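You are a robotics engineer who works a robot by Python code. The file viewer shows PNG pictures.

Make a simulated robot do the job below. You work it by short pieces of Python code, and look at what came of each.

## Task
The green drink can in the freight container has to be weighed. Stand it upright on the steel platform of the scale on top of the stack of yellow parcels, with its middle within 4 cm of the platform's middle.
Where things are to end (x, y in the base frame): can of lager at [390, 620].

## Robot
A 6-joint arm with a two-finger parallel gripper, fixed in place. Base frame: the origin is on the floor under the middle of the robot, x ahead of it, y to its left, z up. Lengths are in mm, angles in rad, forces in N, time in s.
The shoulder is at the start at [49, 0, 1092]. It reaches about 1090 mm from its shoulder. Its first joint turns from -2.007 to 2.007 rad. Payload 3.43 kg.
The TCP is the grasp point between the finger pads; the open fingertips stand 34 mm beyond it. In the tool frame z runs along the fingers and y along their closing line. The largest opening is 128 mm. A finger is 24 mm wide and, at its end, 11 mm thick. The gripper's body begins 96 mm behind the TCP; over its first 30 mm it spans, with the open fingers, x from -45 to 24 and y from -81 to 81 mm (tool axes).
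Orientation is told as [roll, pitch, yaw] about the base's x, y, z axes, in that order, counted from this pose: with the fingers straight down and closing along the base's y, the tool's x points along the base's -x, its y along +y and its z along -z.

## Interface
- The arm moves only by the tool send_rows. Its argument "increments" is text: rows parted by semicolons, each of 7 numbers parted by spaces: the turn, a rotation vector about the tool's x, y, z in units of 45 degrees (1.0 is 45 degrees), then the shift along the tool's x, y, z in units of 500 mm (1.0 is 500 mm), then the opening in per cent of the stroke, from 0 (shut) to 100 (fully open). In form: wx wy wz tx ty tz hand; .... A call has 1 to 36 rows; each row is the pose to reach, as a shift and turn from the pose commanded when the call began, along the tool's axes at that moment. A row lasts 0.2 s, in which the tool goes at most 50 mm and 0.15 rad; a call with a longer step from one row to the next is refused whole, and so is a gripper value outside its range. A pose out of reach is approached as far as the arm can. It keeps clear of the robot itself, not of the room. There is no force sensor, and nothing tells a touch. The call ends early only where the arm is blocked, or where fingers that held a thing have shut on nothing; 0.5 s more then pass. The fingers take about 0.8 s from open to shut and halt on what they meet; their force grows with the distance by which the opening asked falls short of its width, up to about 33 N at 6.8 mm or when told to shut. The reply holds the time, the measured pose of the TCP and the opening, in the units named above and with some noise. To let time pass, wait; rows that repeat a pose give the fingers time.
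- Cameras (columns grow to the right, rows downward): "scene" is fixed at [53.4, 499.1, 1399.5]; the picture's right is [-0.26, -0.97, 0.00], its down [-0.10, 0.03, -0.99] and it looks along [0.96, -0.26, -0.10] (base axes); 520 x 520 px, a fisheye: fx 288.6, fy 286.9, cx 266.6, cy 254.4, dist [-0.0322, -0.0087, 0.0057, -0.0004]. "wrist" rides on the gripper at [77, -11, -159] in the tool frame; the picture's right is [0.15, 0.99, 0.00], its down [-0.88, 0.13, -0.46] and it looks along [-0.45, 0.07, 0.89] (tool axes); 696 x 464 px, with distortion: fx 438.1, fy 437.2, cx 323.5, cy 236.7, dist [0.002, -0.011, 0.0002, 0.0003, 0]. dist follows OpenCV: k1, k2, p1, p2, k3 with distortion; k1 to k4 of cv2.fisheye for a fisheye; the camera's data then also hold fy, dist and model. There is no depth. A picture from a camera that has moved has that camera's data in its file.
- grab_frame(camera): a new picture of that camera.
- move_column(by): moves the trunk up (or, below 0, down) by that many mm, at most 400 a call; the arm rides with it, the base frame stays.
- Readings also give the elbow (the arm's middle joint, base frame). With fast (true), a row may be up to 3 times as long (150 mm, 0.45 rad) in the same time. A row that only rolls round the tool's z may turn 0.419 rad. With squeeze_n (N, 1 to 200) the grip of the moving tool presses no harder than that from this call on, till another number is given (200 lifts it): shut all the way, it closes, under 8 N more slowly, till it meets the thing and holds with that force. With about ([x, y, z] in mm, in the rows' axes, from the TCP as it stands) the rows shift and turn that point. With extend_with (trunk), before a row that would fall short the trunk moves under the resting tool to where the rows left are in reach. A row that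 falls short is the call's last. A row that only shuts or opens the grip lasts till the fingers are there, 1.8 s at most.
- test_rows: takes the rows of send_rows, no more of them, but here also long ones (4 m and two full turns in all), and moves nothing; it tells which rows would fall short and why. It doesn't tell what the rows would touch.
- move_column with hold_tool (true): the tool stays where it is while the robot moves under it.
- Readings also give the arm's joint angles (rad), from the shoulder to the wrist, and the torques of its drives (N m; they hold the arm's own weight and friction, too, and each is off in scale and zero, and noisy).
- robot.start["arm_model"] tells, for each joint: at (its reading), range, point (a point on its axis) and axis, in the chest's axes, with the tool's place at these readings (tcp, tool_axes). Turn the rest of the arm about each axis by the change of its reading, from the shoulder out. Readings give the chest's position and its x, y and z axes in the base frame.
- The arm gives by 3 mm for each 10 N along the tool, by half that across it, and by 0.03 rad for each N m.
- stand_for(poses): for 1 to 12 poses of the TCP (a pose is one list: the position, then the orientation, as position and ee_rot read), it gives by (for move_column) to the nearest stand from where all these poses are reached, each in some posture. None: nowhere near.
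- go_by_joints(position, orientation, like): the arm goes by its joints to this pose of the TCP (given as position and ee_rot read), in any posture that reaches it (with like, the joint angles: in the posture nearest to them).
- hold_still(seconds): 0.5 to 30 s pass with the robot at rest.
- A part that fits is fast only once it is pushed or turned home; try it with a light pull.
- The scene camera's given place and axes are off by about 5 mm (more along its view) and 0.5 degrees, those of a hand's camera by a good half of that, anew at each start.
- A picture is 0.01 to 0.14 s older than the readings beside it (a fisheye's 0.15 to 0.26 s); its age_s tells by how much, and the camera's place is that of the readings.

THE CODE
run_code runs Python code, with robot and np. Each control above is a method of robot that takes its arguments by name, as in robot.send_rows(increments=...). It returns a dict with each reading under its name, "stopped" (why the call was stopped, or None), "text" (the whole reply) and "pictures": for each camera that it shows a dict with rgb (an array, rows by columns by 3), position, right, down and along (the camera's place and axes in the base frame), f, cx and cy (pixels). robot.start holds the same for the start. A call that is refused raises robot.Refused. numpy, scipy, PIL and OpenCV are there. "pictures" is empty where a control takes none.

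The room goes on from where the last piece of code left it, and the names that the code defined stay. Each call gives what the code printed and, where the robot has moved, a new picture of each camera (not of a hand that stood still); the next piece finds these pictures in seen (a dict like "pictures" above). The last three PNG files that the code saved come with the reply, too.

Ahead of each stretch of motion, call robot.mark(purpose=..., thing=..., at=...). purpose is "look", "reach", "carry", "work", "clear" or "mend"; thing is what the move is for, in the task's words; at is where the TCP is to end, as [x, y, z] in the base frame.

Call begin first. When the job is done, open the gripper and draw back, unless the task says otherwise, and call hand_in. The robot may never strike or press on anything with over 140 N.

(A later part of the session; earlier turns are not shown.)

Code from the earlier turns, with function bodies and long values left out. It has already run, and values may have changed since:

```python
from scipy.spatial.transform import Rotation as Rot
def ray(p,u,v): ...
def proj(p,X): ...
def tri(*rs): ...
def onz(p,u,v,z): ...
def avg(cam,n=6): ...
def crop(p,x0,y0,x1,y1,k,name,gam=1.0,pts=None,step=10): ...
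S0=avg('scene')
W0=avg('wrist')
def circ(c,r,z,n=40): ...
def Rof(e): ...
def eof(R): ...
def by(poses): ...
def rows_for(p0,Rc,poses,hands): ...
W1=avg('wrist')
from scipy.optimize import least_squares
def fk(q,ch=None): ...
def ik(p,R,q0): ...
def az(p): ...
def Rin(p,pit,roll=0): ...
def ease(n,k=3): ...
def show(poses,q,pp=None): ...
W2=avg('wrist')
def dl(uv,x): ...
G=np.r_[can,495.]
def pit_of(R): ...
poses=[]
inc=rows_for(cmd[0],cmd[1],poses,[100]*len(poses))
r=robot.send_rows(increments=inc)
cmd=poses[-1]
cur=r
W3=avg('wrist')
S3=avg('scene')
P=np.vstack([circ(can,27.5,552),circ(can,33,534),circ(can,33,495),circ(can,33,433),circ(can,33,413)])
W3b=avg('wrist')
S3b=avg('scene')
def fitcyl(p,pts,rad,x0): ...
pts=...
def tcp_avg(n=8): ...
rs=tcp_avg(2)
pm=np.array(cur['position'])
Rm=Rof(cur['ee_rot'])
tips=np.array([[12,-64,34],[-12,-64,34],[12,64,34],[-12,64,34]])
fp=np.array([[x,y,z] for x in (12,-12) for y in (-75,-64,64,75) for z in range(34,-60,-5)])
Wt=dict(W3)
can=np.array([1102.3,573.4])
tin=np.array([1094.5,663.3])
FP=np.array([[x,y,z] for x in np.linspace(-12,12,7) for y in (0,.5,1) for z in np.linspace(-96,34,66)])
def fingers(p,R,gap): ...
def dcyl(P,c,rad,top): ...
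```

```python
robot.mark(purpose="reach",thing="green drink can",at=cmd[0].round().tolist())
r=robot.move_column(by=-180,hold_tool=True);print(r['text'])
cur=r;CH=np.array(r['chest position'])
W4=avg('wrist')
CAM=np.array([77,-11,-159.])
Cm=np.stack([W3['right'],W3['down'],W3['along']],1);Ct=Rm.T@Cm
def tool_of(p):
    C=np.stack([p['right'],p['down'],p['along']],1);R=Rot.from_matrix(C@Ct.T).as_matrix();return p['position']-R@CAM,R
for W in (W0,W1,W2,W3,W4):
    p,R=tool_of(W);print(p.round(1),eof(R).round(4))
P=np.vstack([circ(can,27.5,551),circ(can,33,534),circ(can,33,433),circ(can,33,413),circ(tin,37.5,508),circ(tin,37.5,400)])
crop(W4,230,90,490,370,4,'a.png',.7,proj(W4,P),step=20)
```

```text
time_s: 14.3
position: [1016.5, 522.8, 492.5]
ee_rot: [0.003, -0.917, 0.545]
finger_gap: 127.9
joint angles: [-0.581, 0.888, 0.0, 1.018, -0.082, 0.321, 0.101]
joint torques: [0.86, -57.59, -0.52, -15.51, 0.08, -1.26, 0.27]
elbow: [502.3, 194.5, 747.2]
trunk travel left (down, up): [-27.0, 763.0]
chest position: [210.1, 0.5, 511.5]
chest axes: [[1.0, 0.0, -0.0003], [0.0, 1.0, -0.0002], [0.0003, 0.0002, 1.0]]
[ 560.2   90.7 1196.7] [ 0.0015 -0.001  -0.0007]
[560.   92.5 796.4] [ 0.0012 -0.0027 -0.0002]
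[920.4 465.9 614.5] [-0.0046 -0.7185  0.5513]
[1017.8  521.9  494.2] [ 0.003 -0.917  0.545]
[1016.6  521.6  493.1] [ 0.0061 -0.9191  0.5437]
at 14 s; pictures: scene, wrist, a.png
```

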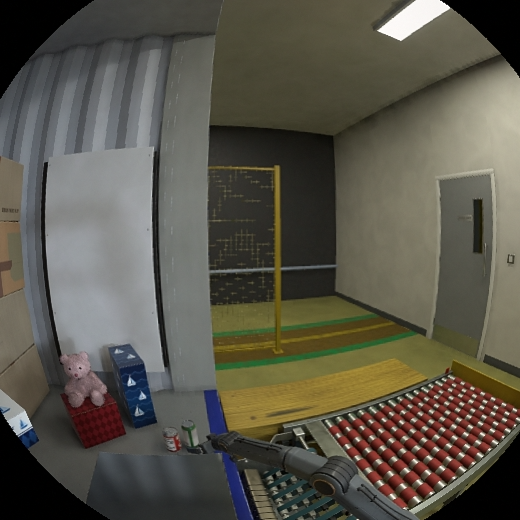

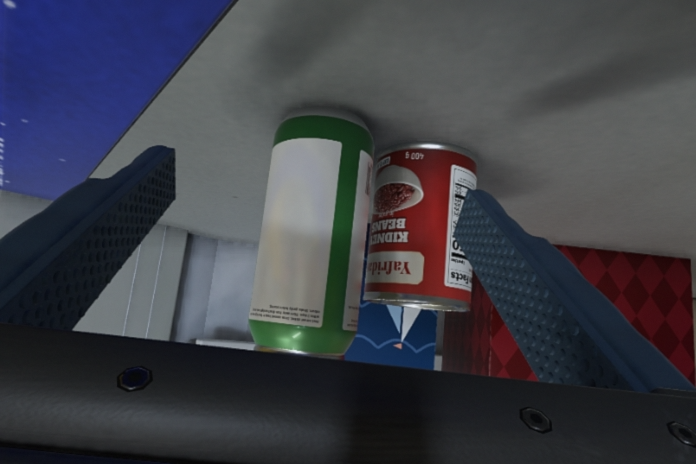

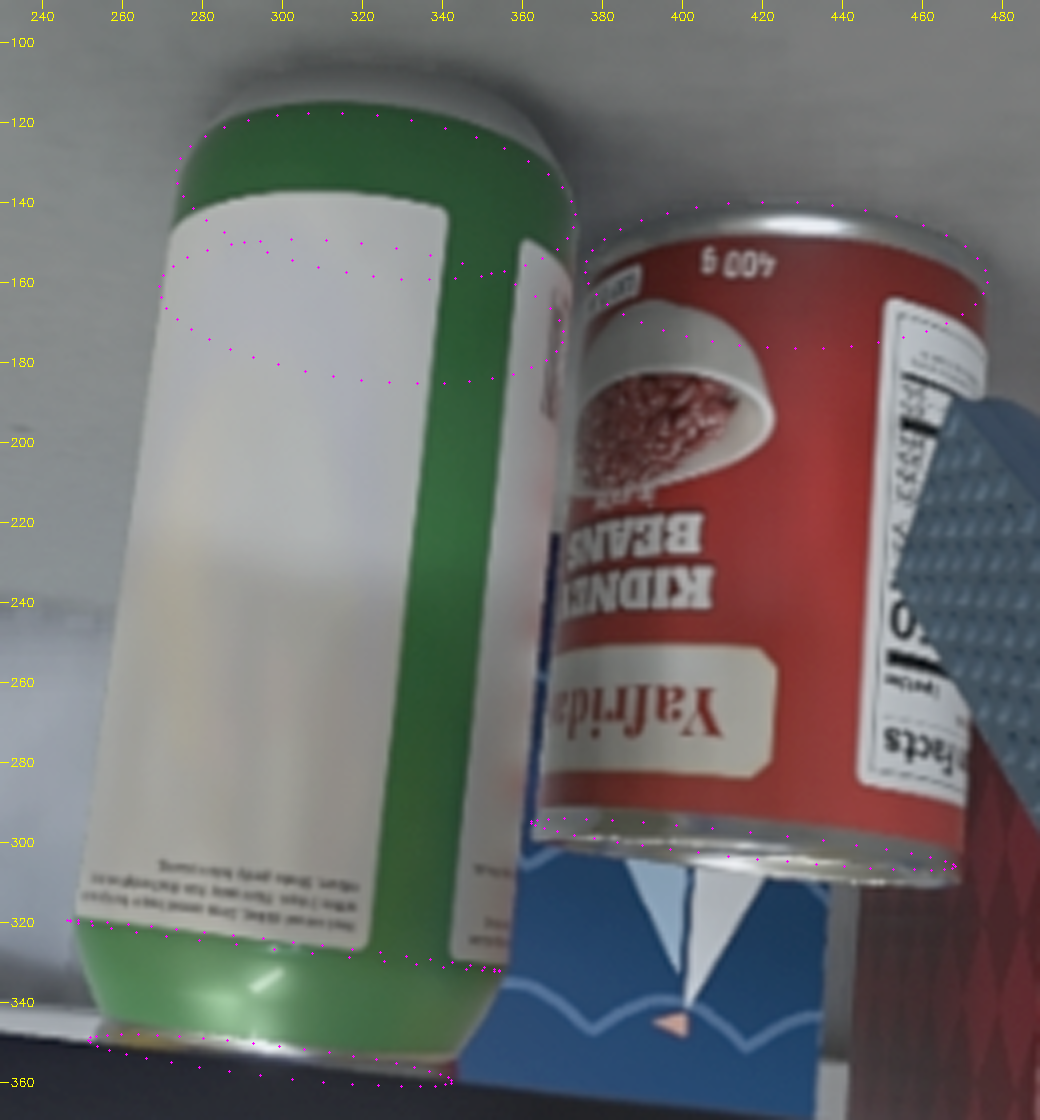

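```python
cmd=(np.array([1017,522.7,493.6]),Rof([0.002,-.919,.546]))
can=np.array([1101.5,574.6]);tin=np.array([1094,664.5])
TH=np.radians(19.5);YG=az(can)+.29
RG=Rof([0,-np.pi/2+TH,YG]);G=np.r_[can,522]-RG[:,2]*13
d0=np.linalg.norm(can-cmd[0][:2]);d1=np.linalg.norm(can-G[:2]);y0=np.arctan2(*(can-cmd[0][:2])[::-1])
poses=[];hands=[]
for i,t in enumerate(ease(13)):
    ty=1-(1-t)**1.3
    y=y0+(YG-y0)*ty;d=d0+(d1-d0)*t
    p=np.r_[can-d*np.array([np.cos(y),np.sin(y)]),cmd[0][2]+(G[2]-cmd[0][2])*(1-(1-t)**2)]
    poses.append((p,Rof([0,-.919+(-np.pi/2+TH+.919)*t,y])));hands.append(66)
show(poses,cur['joint angles'])
for p,R in poses: print([round(dcyl(fingers(p,R,g),tin,38,510),1) for g in (128,86)],round(dcyl(fingers(p,R,84),can,33,551),1),end=' | ')
inc=rows_for(cmd[0],cmd[1],poses,hands)
print(robot.test_rows(increments=inc)['text'])
```

```text
[1019.  523.  495.] [ 0.   -0.93  0.56] [-0.58  0.89  0.    1.01 -0.04  0.31  0.05] 0.0 elbow [505. 193. 744.] wrist [849. 416. 646.]
[1024.  524.  498.] [-0.   -0.94  0.58] [-0.57  0.9   0.    1.    0.04  0.3  -0.04] 0.0 elbow [508. 191. 742.] wrist [854. 412. 646.]
[1032.  526.  503.] [ 0.   -0.97  0.62] [-0.56  0.91  0.    0.98  0.17  0.29 -0.2 ] 0.0 elbow [513. 189. 737.] wrist [863. 406. 645.]
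[1041.  528.  508.] [ 0.   -1.    0.65] [-0.54  0.93  0.    0.95  0.33  0.28 -0.38] 0.0 elbow [519. 187. 731.] wrist [873. 400. 644.]
[1049.  531.  513.] [ 0.   -1.03  0.69] [-0.53  0.95  0.    0.91  0.49  0.29 -0.55] 0.0 elbow [525. 185. 723.] wrist [882. 395. 642.]
[1056.  535.  517.] [ 0.   -1.06  0.72] [-0.52  0.97  0.    0.87  0.63  0.3  -0.71] 0.0 elbow [531. 184. 714.] wrist [892. 391. 639.]
[1064.  539.  520.] [-0.   -1.09  0.75] [-0.51  1.    0.    0.83  0.75  0.31 -0.84] 0.0 elbow [538. 184. 704.] wrist [901. 388. 636.]
[1071.  544.  522.] [-0.   -1.12  0.78] [-0.5   1.03  0.    0.78  0.85  0.33 -0.95] 0.0 elbow [544. 184. 692.] wrist [910. 385. 632.]
[1077.  549.  524.] [-0.   -1.15  0.81] [-0.5   1.07  0.    0.73  0.93  0.36 -1.03] 0.0 elbow [551. 185. 679.] wrist [919. 384. 627.]
[1084.  555.  525.] [ 0.   -1.18  0.83] [-0.49  1.1   0.    0.67  1.    0.38 -1.1 ] 0.0 elbow [557. 186. 664.] wrist [928. 383. 621.]
[1089.  560.  526.] [ 0.   -1.21  0.85] [-0.49  1.14  0.    0.61  1.04  0.4  -1.14] 0.0 elbow [563. 187. 649.] wrist [934. 384. 616.]
[1092.  564.  526.] [ 0.   -1.22  0.86] [-0.49  1.17  0.    0.57  1.06  0.41 -1.15] 0.0 elbow [566. 188. 639.] wrist [938. 385. 612.]
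[1094.  565.  526.] [ 0.   -1.23  0.86] [-0.49  1.18  0.    0.55  1.06  0.41 -1.16] 0.0 elbow [567. 189. 635.] wrist [940. 386. 610.]
[np.float64(66.3), np.float64(69.4)] 42.6 | [np.float64(63.1), np.float64(66.1)] 38.5 | [np.float64(57.9), np.float64(60.8)] 32.4 | [np.float64(52.1), np.float64(54.7)] 26.1 | [np.float64(46.1), np.float64(48.5)] 20.4 | [np.float64(40.0), np.float64(42.2)] 15.6 | [np.float64(34.0), np.float64(36.0)] 11.9 | [np.float64(28.5), np.float64(30.2)] 9.6 | [np.float64(23.6), np.float64(24.9)] 9.0 | [np.float64(18.1), np.float64(19.3)] 9.0 | [np.float64(12.5), np.float64(13.6)] 9.0 | [np.float64(8.9), np.float64(9.8)] 9.0 | [np.float64(7.0), np.float64(8.2)] 9.0 | every row is in reach
at 14 s; pictures: scene, wrist
```

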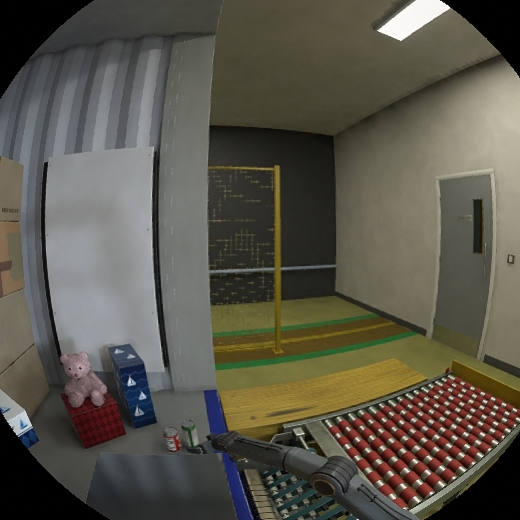

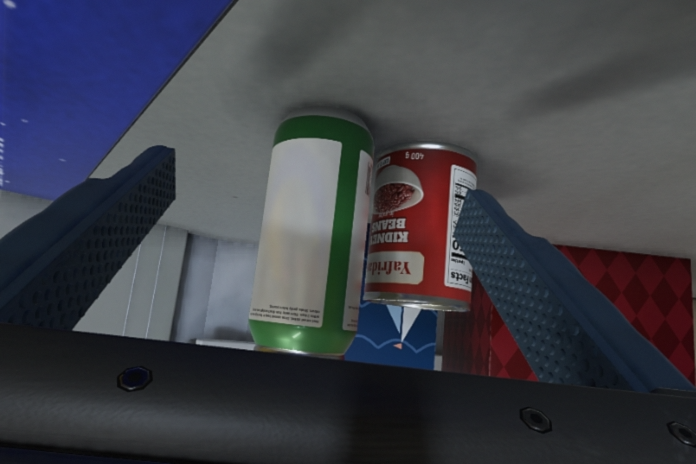

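```python
robot.mark(purpose="reach",thing="green drink can",at=G.round().tolist())
r=robot.send_rows(increments=inc);print(r['text'])
cmd=poses[-1];cur=r;CH=np.array(r['chest position'])
W5=avg('wrist');S5=avg('scene')
print(tool_of(W5)[0],eof(tool_of(W5)[1]))
P=np.vstack([circ(can,27.5,551),circ(can,33,534),circ(can,33,480),circ(tin,37.5,509)])
crop(W5,150,0,600,340,3,'a.png',.7,proj(W5,P),step=20)
crop(S5,150,400,250,470,12,'b.png',.8)
```

```text
time_s: 17.3
position: [1093.7, 565.3, 527.3]
ee_rot: [-0.003, -1.226, 0.861]
finger_gap: 84.6
joint angles: [-0.487, 1.175, 0.0, 0.553, 1.052, 0.405, -1.148]
joint torques: [1.18, -60.71, -0.73, -15.1, 0.67, -0.61, 0.25]
elbow: [565.8, 188.5, 638.0]
joints allow a turn about the tool's z of: [4.189, -1.745]
trunk travel left (down, up): [-27.0, 763.0]
chest position: [209.9, 0.5, 512.0]
chest axes: [[1.0, 0.0, -0.0001], [0.0, 1.0, -0.0001], [0.0001, 0.0001, 1.0]]
[1093.50778314  565.77986686  526.59226706] [-0.00580729 -1.23048326  0.86749679]
at 17 s; pictures: scene, wrist, a.png, b.png
```

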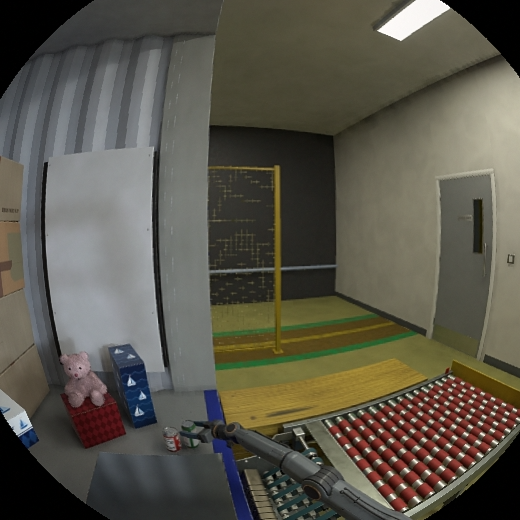

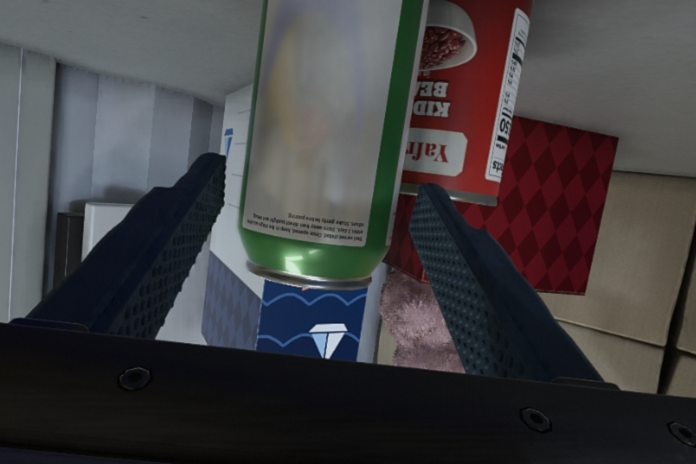

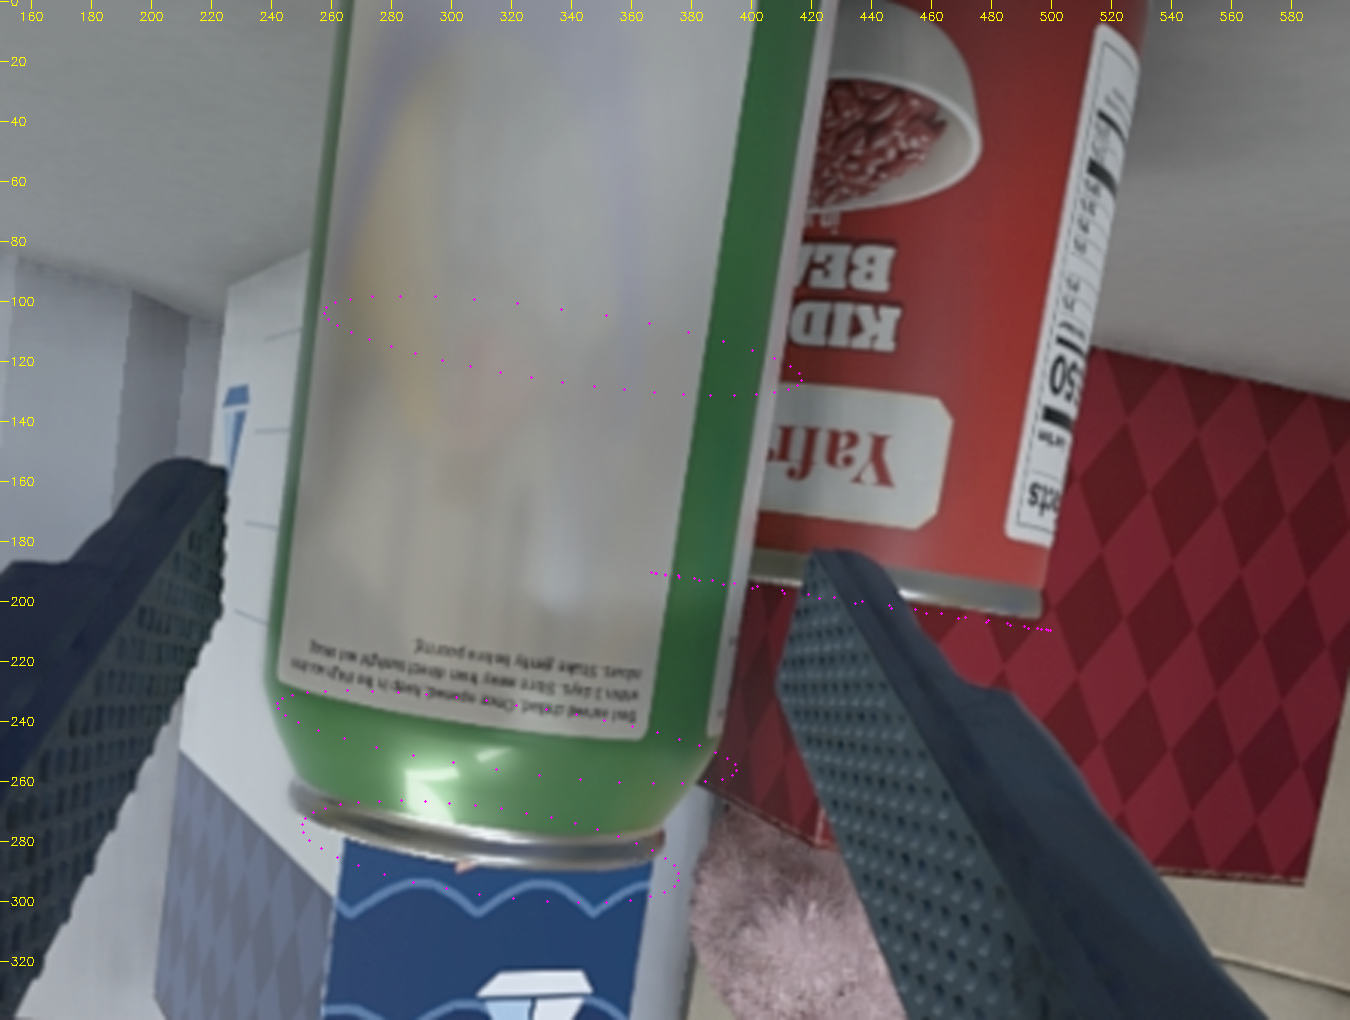

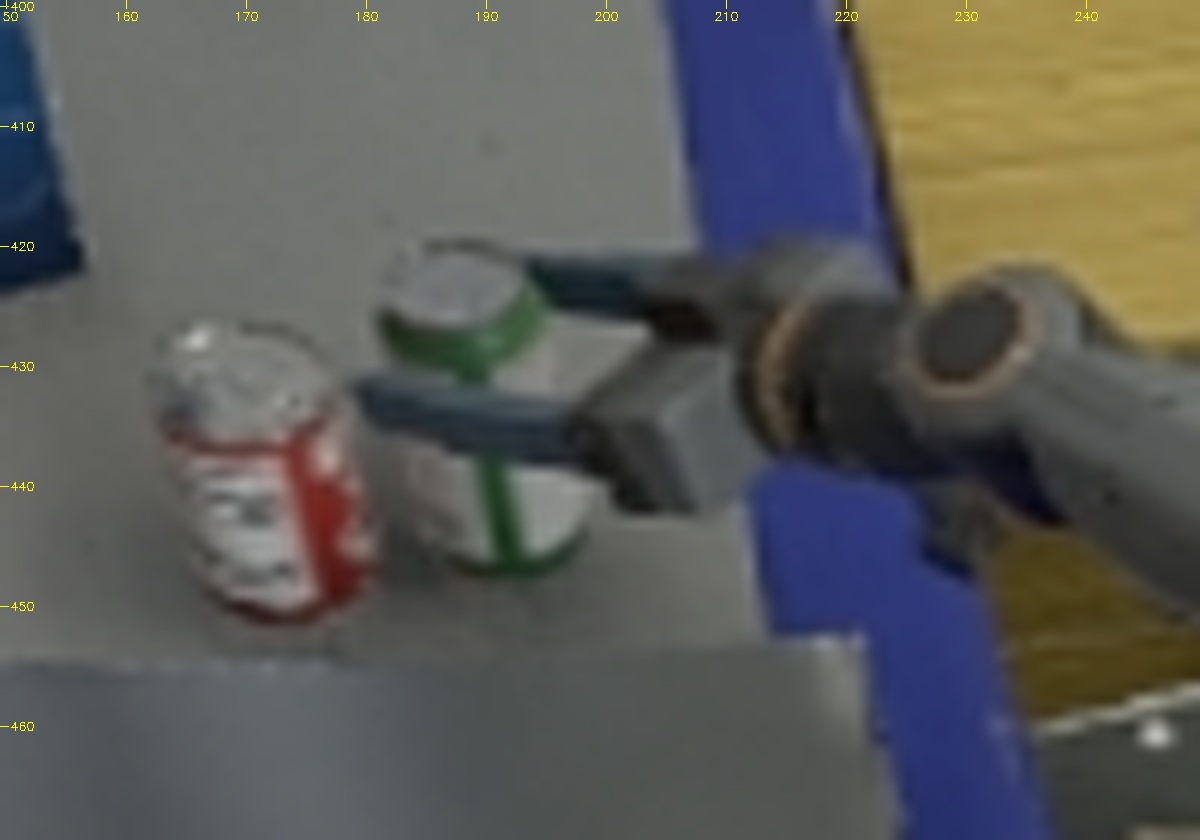

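```python
robot.mark(purpose="reach",thing="green drink can",at=G.round().tolist())
r=robot.send_rows(increments="0 0 0 0 0 0 0");print(r['text'])
cur=r
W6=avg('wrist');S6=avg('scene')
print(tool_of(W6)[0],eof(tool_of(W6)[1]))
crop(W6,150,0,600,340,3,'a.png',.7,step=20)
```

```text
time_s: 18.8
position: [1094.0, 565.1, 527.2]
ee_rot: [-0.002, -1.228, 0.859]
finger_gap: 65.0
joint angles: [-0.487, 1.176, 0.0, 0.553, 1.054, 0.403, -1.148]
joint torques: [0.08, -58.72, -0.6, -15.04, 0.61, -0.05, 0.26]
elbow: [565.8, 188.5, 638.0]
joints allow a turn about the tool's z of: [4.189, -1.745]
trunk travel left (down, up): [-27.0, 763.0]
chest position: [210.0, 0.4, 512.0]
chest axes: [[1.0, -0.0001, -0.0001], [0.0001, 1.0, -0.0001], [0.0001, 0.0001, 1.0]]
[1093.76971105  565.55938034  526.45448251] [-0.00245945 -1.23134123  0.86251533]
at 19 s; pictures: scene, wrist, a.png
```

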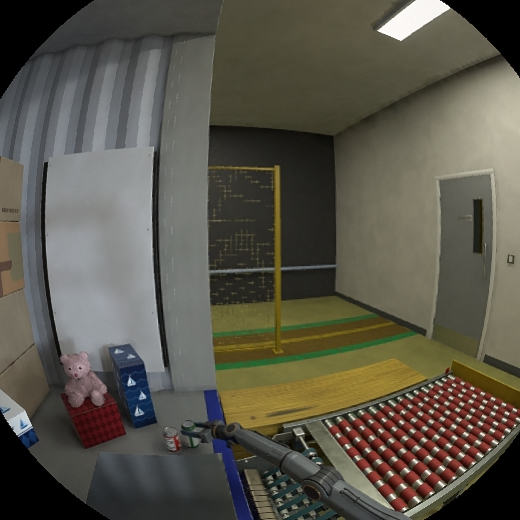

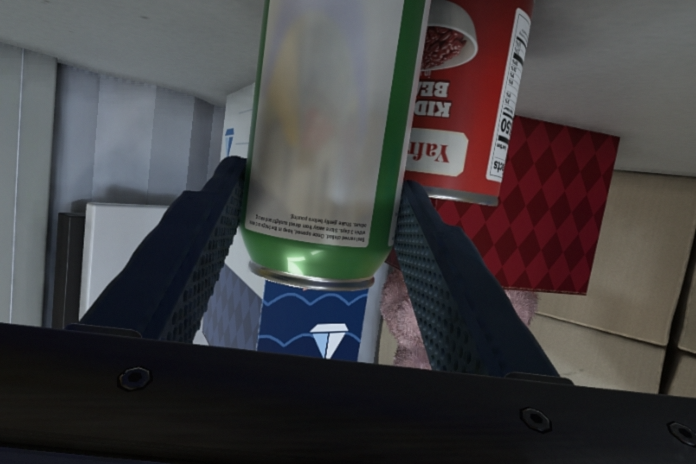

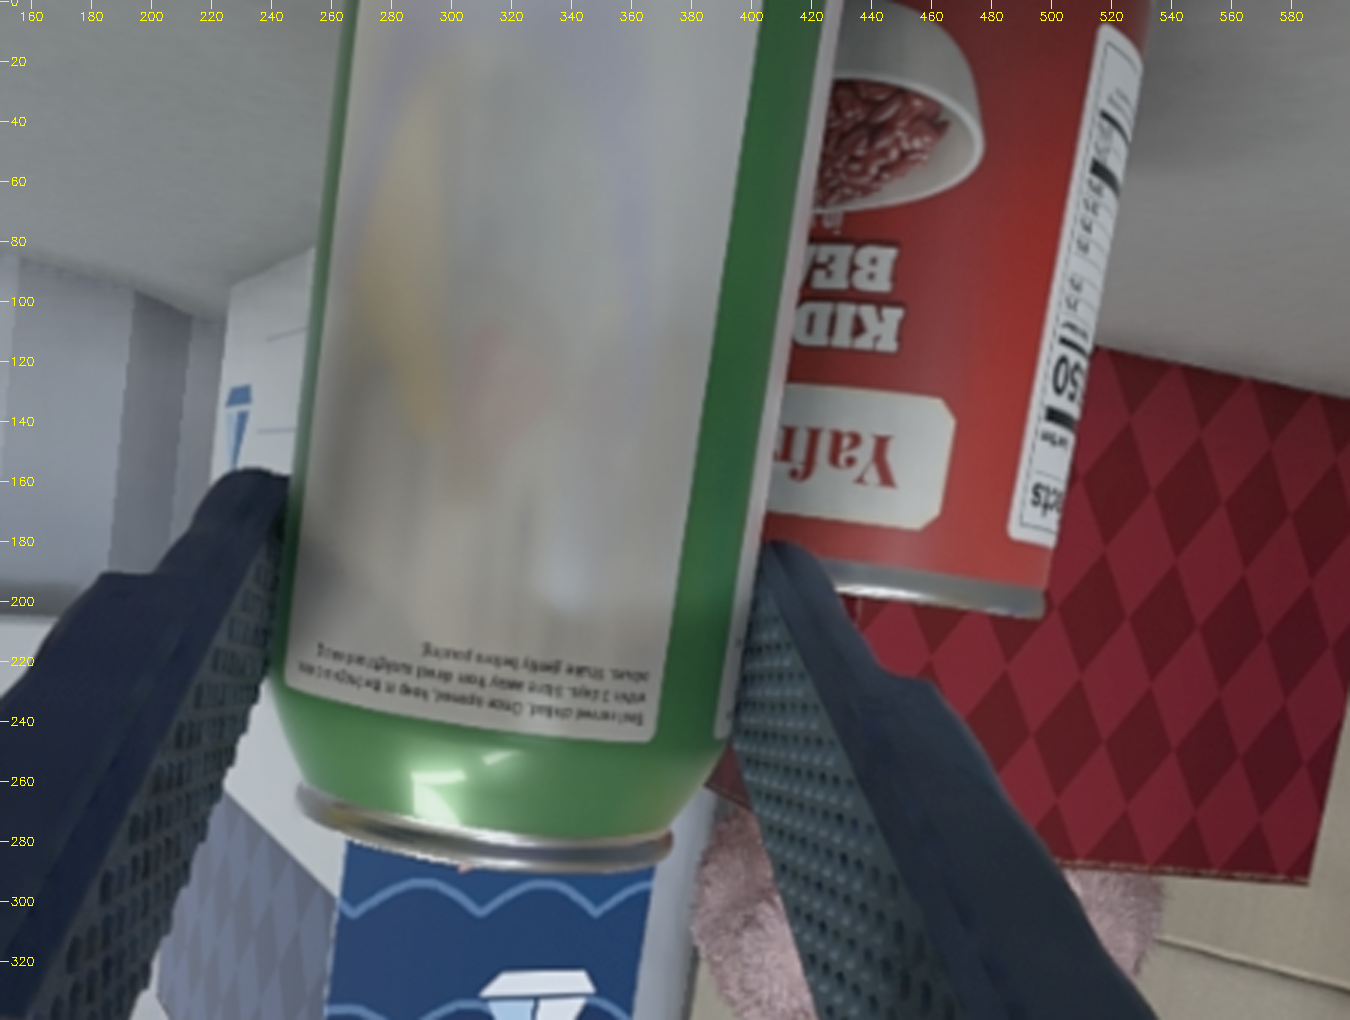

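```python
from scipy.interpolate import BSpline
PITG=-np.pi/2+TH
goal=np.array([390,620.]);YP=np.pi/2
H=np.r_[goal-12.3*np.array([np.cos(YP),np.sin(YP)]),1052]
cp=np.array([cmd[0],[1060,543,630],[930,505,930],[720,540,1105],[500,590,1115],[H[0]+8,H[1]-2,1105],H])
k=3;kn=np.r_[[0]*k,np.linspace(0,1,len(cp)-k+1),[1]*k]
C=BSpline(kn,cp,k)(np.linspace(0,1,600));sl=np.r_[0,np.cumsum(np.linalg.norm(np.diff(C,axis=0),axis=1))];print(sl[-1])
poses=[]
for t in ease(33,5):
    p=np.array([np.interp(t*sl[-1],sl,C[:,j]) for j in range(3)])
    off=(YG-az(cmd[0]))*(1-t)+(YP-az(H))*t
    poses.append((p,Rof([0,PITG,az(p)+off])))
show(poses,cur['joint angles'])
inc=rows_for(cmd[0],cmd[1],poses,[0]*len(poses))
print(robot.test_rows(increments=inc)['text'])
```

```text
1055.3392608101142
[1092.  564.  531.] [-0.   -1.23  0.86] [-0.49  1.16  0.    0.57  1.07  0.41 -1.16] 0.0 elbow [565. 188. 641.] wrist [938. 385. 615.]
[1088.  562.  543.] [-0.   -1.23  0.86] [-0.49  1.13  0.    0.6   1.07  0.41 -1.17] 0.0 elbow [562. 186. 654.] wrist [934. 382. 627.]
[1082.  558.  562.] [ 0.   -1.23  0.86] [-0.48  1.08  0.    0.65  1.08  0.41 -1.17] 0.0 elbow [555. 182. 673.] wrist [928. 378. 645.]
[1072.  554.  587.] [-0.   -1.23  0.86] [-0.48  1.02  0.    0.71  1.07  0.41 -1.16] 0.0 elbow [546. 177. 696.] wrist [918. 374. 671.]
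[1060.  548.  619.] [ 0.   -1.23  0.87] [-0.49  0.95  0.    0.76  1.04  0.42 -1.13] 0.0 elbow [534. 171. 722.] wrist [906. 368. 703.]
[1046.  543.  653.] [ 0.   -1.23  0.87] [-0.49  0.89  0.    0.8   1.    0.43 -1.08] 0.0 elbow [520. 165. 746.] wrist [893. 362. 737.]
[1031.  538.  687.] [ 0.   -1.23  0.87] [-0.49  0.82  0.    0.83  0.94  0.45 -1.03] 0.0 elbow [507. 159. 767.] wrist [879. 357. 771.]
[1016.  534.  721.] [ 0.   -1.23  0.88] [-0.49  0.77  0.    0.85  0.89  0.47 -0.96] 0.0 elbow [493. 153. 785.] wrist [865. 352. 805.]
[1000.  530.  754.] [ 0.   -1.23  0.88] [-0.5   0.72  0.    0.86  0.83  0.5  -0.9 ] 0.0 elbow [480. 147. 801.] wrist [850. 347. 838.]
[983. 527. 787.] [-0.   -1.23  0.89] [-0.5   0.67  0.    0.86  0.77  0.54 -0.83] 0.0 elbow [468. 142. 815.] wrist [834. 343. 871.]
[966. 524. 820.] [-0.   -1.23  0.9 ] [-0.51  0.63  0.    0.85  0.72  0.57 -0.77] 0.0 elbow [456. 137. 827.] wrist [818. 339. 904.]
[947. 522. 852.] [-0.   -1.23  0.91] [-0.52  0.6   0.    0.83  0.67  0.62 -0.71] 0.0 elbow [445. 133. 837.] wrist [802. 335. 936.]
[928. 520. 884.] [ 0.   -1.23  0.92] [-0.52  0.56  0.    0.81  0.63  0.66 -0.66] 0.0 elbow [435. 130. 845.] wrist [784. 332. 967.]
[907. 520. 914.] [-0.   -1.23  0.93] [-0.53  0.54  0.    0.78  0.59  0.71 -0.61] 0.0 elbow [425. 128. 852.] wrist [766. 330. 998.]
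[885. 520. 944.] [ 0.   -1.23  0.95] [-0.55  0.51  0.    0.74  0.56  0.77 -0.56] 0.0 elbow [417. 127. 858.] wrist [ 746.  328. 1028.]
[861. 521. 972.] [ 0.   -1.23  0.97] [-0.56  0.49  0.    0.7   0.53  0.82 -0.52] 0.0 elbow [409. 126. 862.] wrist [ 726.  327. 1056.]
[835. 524. 999.] [-0.   -1.23  0.99] [-0.58  0.48  0.    0.65  0.51  0.88 -0.48] 0.0 elbow [402. 127. 866.] wrist [ 704.  326. 1083.]
[ 807.  527. 1023.] [-0.   -1.23  1.01] [-0.6   0.46  0.    0.61  0.49  0.93 -0.45] 0.0 elbow [395. 128. 869.] wrist [ 682.  326. 1107.]
[ 777.  532. 1045.] [-0.   -1.23  1.04] [-0.63  0.45  0.    0.56  0.47  0.98 -0.42] 0.0 elbow [387. 130. 872.] wrist [ 658.  327. 1129.]
[ 746.  537. 1064.] [ 0.   -1.23  1.08] [-0.66  0.43  0.    0.54  0.46  1.02 -0.4 ] 0.0 elbow [378. 131. 876.] wrist [ 634.  329. 1148.]
[ 713.  544. 1080.] [-0.   -1.23  1.11] [-0.69  0.41  0.    0.53  0.46  1.05 -0.39] 0.0 elbow [367. 131. 882.] wrist [ 608.  331. 1164.]
[ 678.  551. 1092.] [ 0.   -1.23  1.16] [-0.73  0.37  0.    0.54  0.46  1.07 -0.38] 0.0 elbow [353. 128. 888.] wrist [ 583.  334. 1176.]
[ 643.  558. 1101.] [ 0.   -1.23  1.2 ] [-0.77  0.33  0.    0.58  0.46  1.08 -0.38] 0.0 elbow [337. 123. 895.] wrist [ 557.  337. 1185.]
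[ 607.  566. 1107.] [ 0.   -1.23  1.25] [-0.81  0.29  0.    0.63  0.47  1.07 -0.39] 0.0 elbow [320. 117. 902.] wrist [ 532.  341. 1190.]
[ 571.  573. 1110.] [ 0.   -1.23  1.3 ] [-0.86  0.25  0.    0.68  0.47  1.07 -0.4 ] 0.0 elbow [304. 110. 909.] wrist [ 507.  345. 1194.]
[ 535.  581. 1111.] [-0.   -1.23  1.35] [-0.91  0.21  0.    0.73  0.48  1.06 -0.41] 0.0 elbow [289. 101. 914.] wrist [ 483.  350. 1195.]
[ 498.  588. 1111.] [-0.   -1.23  1.4 ] [-0.96  0.18  0.    0.78  0.49  1.04 -0.42] 0.0 elbow [275.  93. 919.] wrist [ 459.  355. 1194.]
[ 462.  595. 1108.] [-0.   -1.23  1.46] [-1.01  0.14  0.    0.83  0.5   1.03 -0.43] 0.0 elbow [263.  85. 922.] wrist [ 435.  360. 1192.]
[ 428.  601. 1100.] [ 0.   -1.23  1.51] [-1.06  0.1   0.    0.91  0.51  1.   -0.45] 0.0 elbow [251.  74. 926.] wrist [ 414.  365. 1184.]
[ 406.  605. 1086.] [ 0.   -1.23  1.55] [-1.09  0.06  0.    1.    0.53  0.96 -0.49] 0.0 elbow [241.  60. 929.] wrist [ 400.  368. 1170.]
[ 395.  607. 1069.] [-0.   -1.23  1.56] [-1.11  0.03  0.    1.08  0.55  0.91 -0.52] 0.0 elbow [234.  49. 931.] wrist [ 393.  370. 1153.]
[ 391.  607. 1057.] [ 0.   -1.23  1.57] [-1.12  0.01  0.    1.14  0.56  0.88 -0.54] 0.0 elbow [230.  41. 932.] wrist [ 391.  371. 1141.]
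[ 390.  608. 1052.] [ 0.   -1.23  1.57] [-1.12  0.    0.    1.16  0.57  0.87 -0.55] 0.0 elbow [229.  39. 932.] wrist [ 390.  371. 1136.]
every row is in reach
at 19 s; pictures: scene, wrist
```

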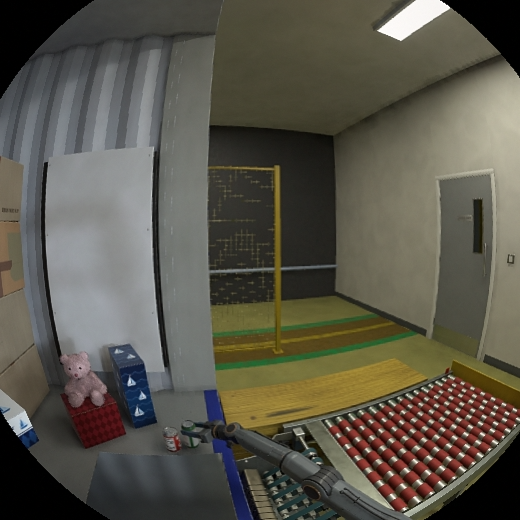

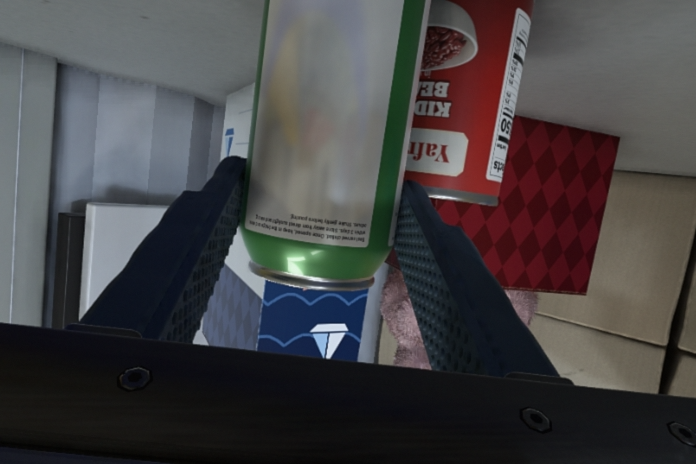

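```python
robot.mark(purpose="carry",thing="green drink can",at=H.round().tolist())
r=robot.send_rows(increments=inc);print(r['text'])
cmd=poses[-1];cur=r;CH=np.array(r['chest position'])
W7=avg('wrist');S7=avg('scene')
print(tool_of(W7)[0],eof(tool_of(W7)[1]))
def sq(z,h=150,c=(390,620)):
    t=np.linspace(-h,h,31);return np.array([[c[0]+a,c[1]+b,z] for v in t for a,b in ((v,h),(v,-h),(h,v),(-h,v))])
P=sq(900);P=P[P[:,1]>600]
crop(W7,0,0,696,340,2,'a.png',.7,proj(W7,P),step=40)
crop(S7,70,400,260,520,8,'b.png',.7)
```

```text
time_s: 25.8
position: [390.2, 609.8, 1052.1]
ee_rot: [-0.008, -1.226, 1.576]
finger_gap: 65.0
joint angles: [-1.122, 0.007, 0.0, 1.154, 0.559, 0.869, -0.546]
joint torques: [1.26, -25.89, -0.69, -16.52, 1.09, -2.11, 0.33]
elbow: [228.5, 38.0, 928.4]
joints allow a turn about the tool's z of: [3.491, -2.443]
trunk travel left (down, up): [-27.0, 763.0]
chest position: [209.9, 0.5, 512.0]
chest axes: [[1.0, 0.0, -0.0001], [0.0, 1.0, -0.0002], [0.0001, 0.0002, 1.0]]
[ 390.60905972  608.82176243 1052.51936476] [-0.01036071 -1.22901403  1.57955638]
at 26 s; pictures: scene, wrist, a.png, b.png
```

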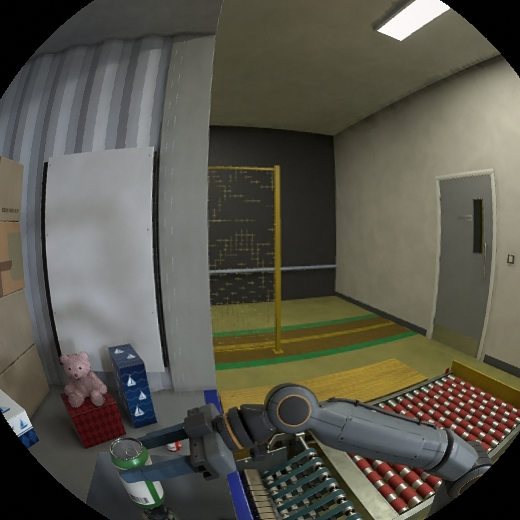

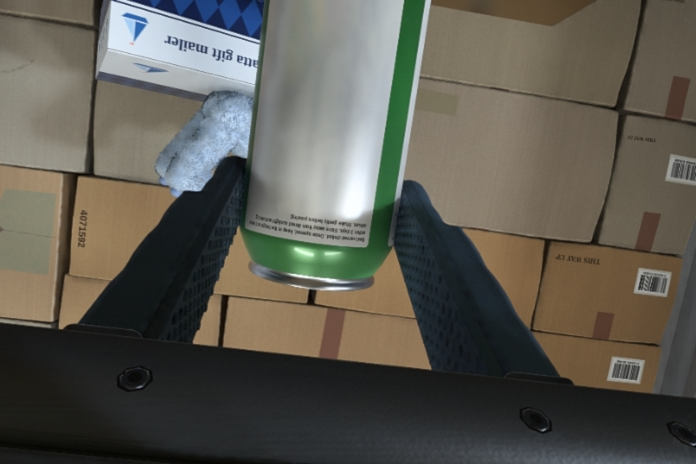

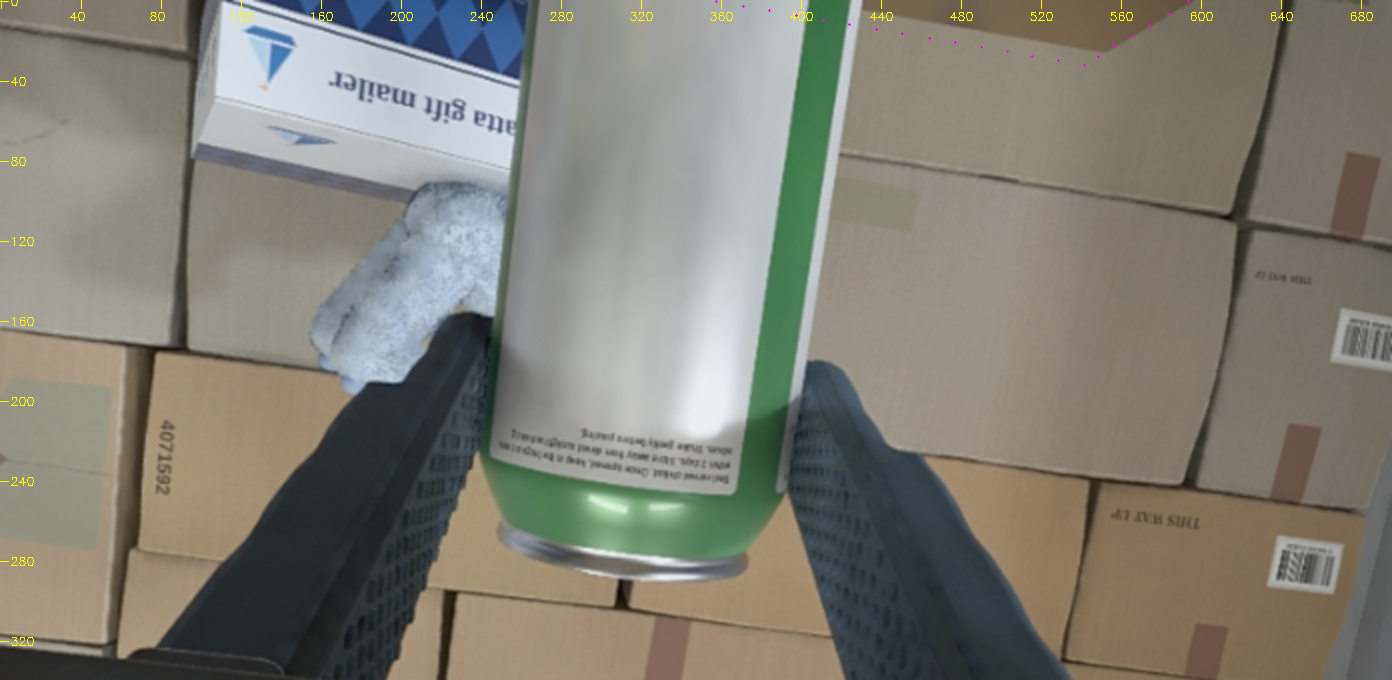

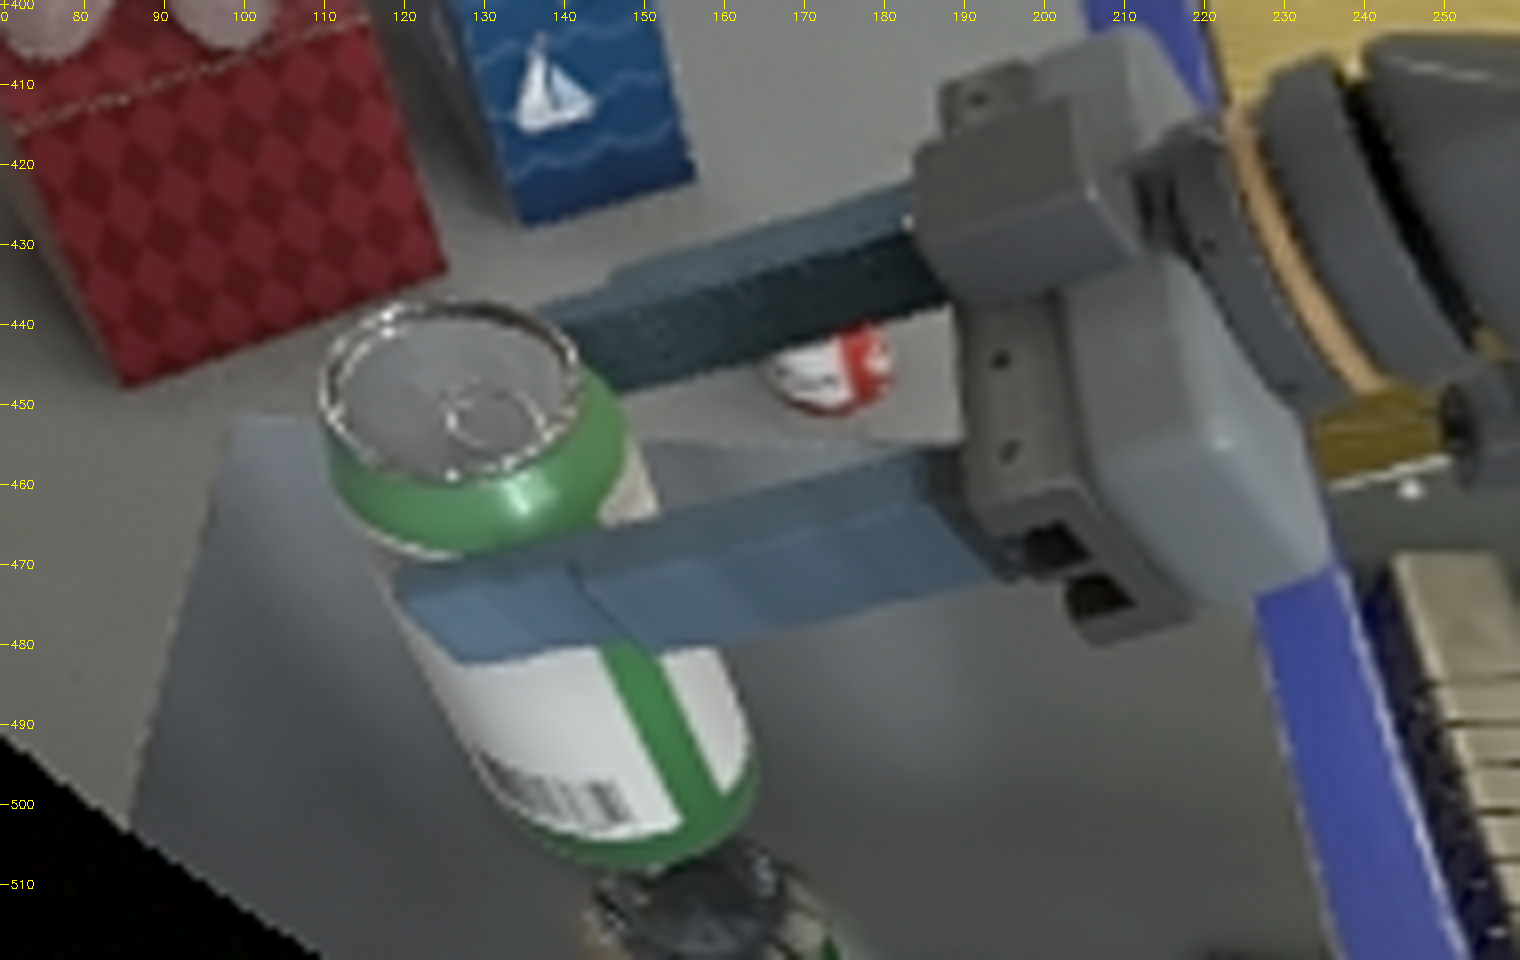

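```python
S7=avg('scene',16)
crop(W7,420,0,620,50,7,'c.png',.8)
def adj(p,x):
    q=dict(p);C=np.stack([p['right'],p['down'],p['along']],1);C2=C@Rot.from_rotvec(x[:3]).as_matrix()
    q['right'],q['down'],q['along']=C2.T;q['position']=p['position']+C@x[3:];return q
free=[[(S0,199.5,434),(W0,484.4,309.7),(W2,313.2,208.3)],[(S0,170,431.5),(W2,382,239),(W3,416,300.5)],
 [(S0,282,424.3),(W0,293.5,308.7)],[(S0,298,430.5),(W0,270.5,282.5)],[(S0,320,420),(W0,218.5,290)],[(S0,252.5,417.3),(W0,338,341.5)],[(S0,244,468.7),(W0,393,239.5)],[(S0,256,468.7),(W0,371,234)],
 [(W2,400.3,145.5),(W3,450.7,161.5),(W5,515,7.5)],[(W2,397.7,217.7),(W3,443,282.5),(W5,484.3,178.5)]]
X0=np.array([tri(*[ray(*o) for o in f])[0] for f in free])
p7,R7=tool_of(W7);p7=(p7+np.array(cur['position']))/2
def res(x):
    cam=lambda p: adj(p,x[:6]) if p['model']=='fisheye' else adj(p,x[6:12])
    e=[x[:3]/.006,x[3:6]/[3.5,3.5,6],x[6:9]/.004,x[9:12]/[2,2,3]]
    cx,cy,z,hx,hy,ya=x[12:18];Rz=Rot.from_rotvec([0,0,ya]).as_matrix();c=np.array([cx,cy,z])
    for p,uv,sg,sd in [(S0,(221.4,452.4),(1,-1),.6),(W0,(686,139),(1,-1),1.5),(S0,(98.8,451.3),(1,1),.6),(W7,(552,25.5),(-1,1),1.5)]:
        e.append((proj(cam(p),c+Rz@[sg[0]*hx,sg[1]*hy,0])[0]-uv)/sd)
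    for p,uv,ax,v,sd in [(S0,(85.7,503),1,hy,1.5),(S0,(236.3,519),1,-hy,1.5),(S0,(160,454.6),0,hx,2),(W7,(430,7.3),1,hy,4)]:
        o,d=ray(cam(p),*uv);X=o+d*(z-o[2])/d[2];e.append([((Rz.T@(X-c))[ax]-v)/sd])
    lid=x[18:21]
    e.append((proj(cam(S7),lid)[0]-(126,448.3))/.6);e.append((proj(cam(W7),lid)[0]-(311.3,276.5))/2)
    e.append((lid[:2]-(p7[:2]+[0,12.5]))/[1,2.5])
    tp=proj(cam(W7),np.array([[12,-67.6,34],[-12,-67.6,34],[12,67.6,34],[-12,67.6,34]])@R7.T+tool_of(W7)[0])
    e.append(((tp-[(174.3,148.3),(175,199),(467.5,189),(453.5,234)]).mean(0))/1.5)
    for f,X in zip(free,x[21:].reshape(-1,3)):
        for p,u_,v_ in f: e.append((proj(cam(p),X)[0]-(u_,v_))/(.6 if p['model']=='fisheye' else 1.5))
    return np.concatenate(e)
o=least_squares(res,np.r_[np.zeros(12),390,620,900,150,150,0,390,621,1074,X0.ravel()],x_scale='jac')
sd=np.sqrt(np.diag(np.linalg.inv(o.jac.T@o.jac)))
np.set_printoptions(suppress=True,linewidth=150)
print(o.x[:21].round(4));print(sd[:21].round(4));print(o.x[21:].reshape(-1,3).round(1));print(o.fun.round(1))
XS,XW=o.x[:6],o.x[6:12];PL=o.x[12:18];lid=o.x[18:21]
zb=lid[2]-149
P=np.vstack([circ(lid,27.5,lid[2]),circ(lid,33,zb+11),circ(lid,24,2*PL[2]-zb),circ(lid,33,2*PL[2]-zb-11)])
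crop(S7,115,475,195,520,18,'b.png',.55,proj(adj(S7,XS),P))
P=np.vstack([circ([1102.3,573.4],33,410),circ([1102.3,573.4],25,400),circ([1102.3,573.4],27.5,549)])
crop(W3,260,85,490,175,6,'a.png',.55,proj(W3,P))
```

```text
[  -0.0001   -0.0004    0.0007    2.7937   -0.4526    8.6064    0.0005    0.0014    0.0002    0.858     1.4787    6.0878  391.3452  617.0032
  901.5038  155.6423  146.0847   -0.0074  390.3528  624.1229 1076.125 ]
[0.0024 0.0035 0.0044 2.6743 2.7114 3.3327 0.0027 0.0025 0.003  0.7873 0.8578 1.441  1.2031 2.6322 1.6763 2.3064 1.219  0.0072 0.7292 1.8539 1.1135]
[[1017.   525.3  552.7]
 [1092.5  662.3  509.5]
 [1198.6  104.8  388.3]
 [1137.4   36.6  371.8]
 [1167.7  -97.6  387.5]
 [1284.8  240.8  400.1]
 [1002.9  349.7  289.2]
 [1004.7  291.3  271.5]
 [1063.9  654.5  414.4]
 [1063.8  655.2  496.9]]
[-0.  -0.1  0.1  0.8 -0.1  1.4  0.1  0.4  0.   0.4  0.7  2.  -0.9  0.3 -0.3  0.2  0.6 -0.3 -0.2  1.  -0.3  0.8  0.7  0.9  0.4 -0.5  0.3 -0.2 -0.1
  0.9  0.2  0.4  0.1 -0.3  0.6 -0.2 -0.1 -0.1 -0.8 -0.2 -0.4 -1.   0.1  0.5 -0.1 -0.1 -0.1 -0.2  0.3  0.2  0.2  0.4 -0.2 -0.1 -0.2 -0.3  0.1  0.2
  0.1  0.3  0.   0.   0.   0.1  0.2  0.2  0.2  0.3 -0.  -0.6  0.2 -0.1 -0.2  0.2  0.1 -1.   0.6 -0.3 -0.6  0.6]
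at 26 s; pictures: c.png, b.png, a.png
```

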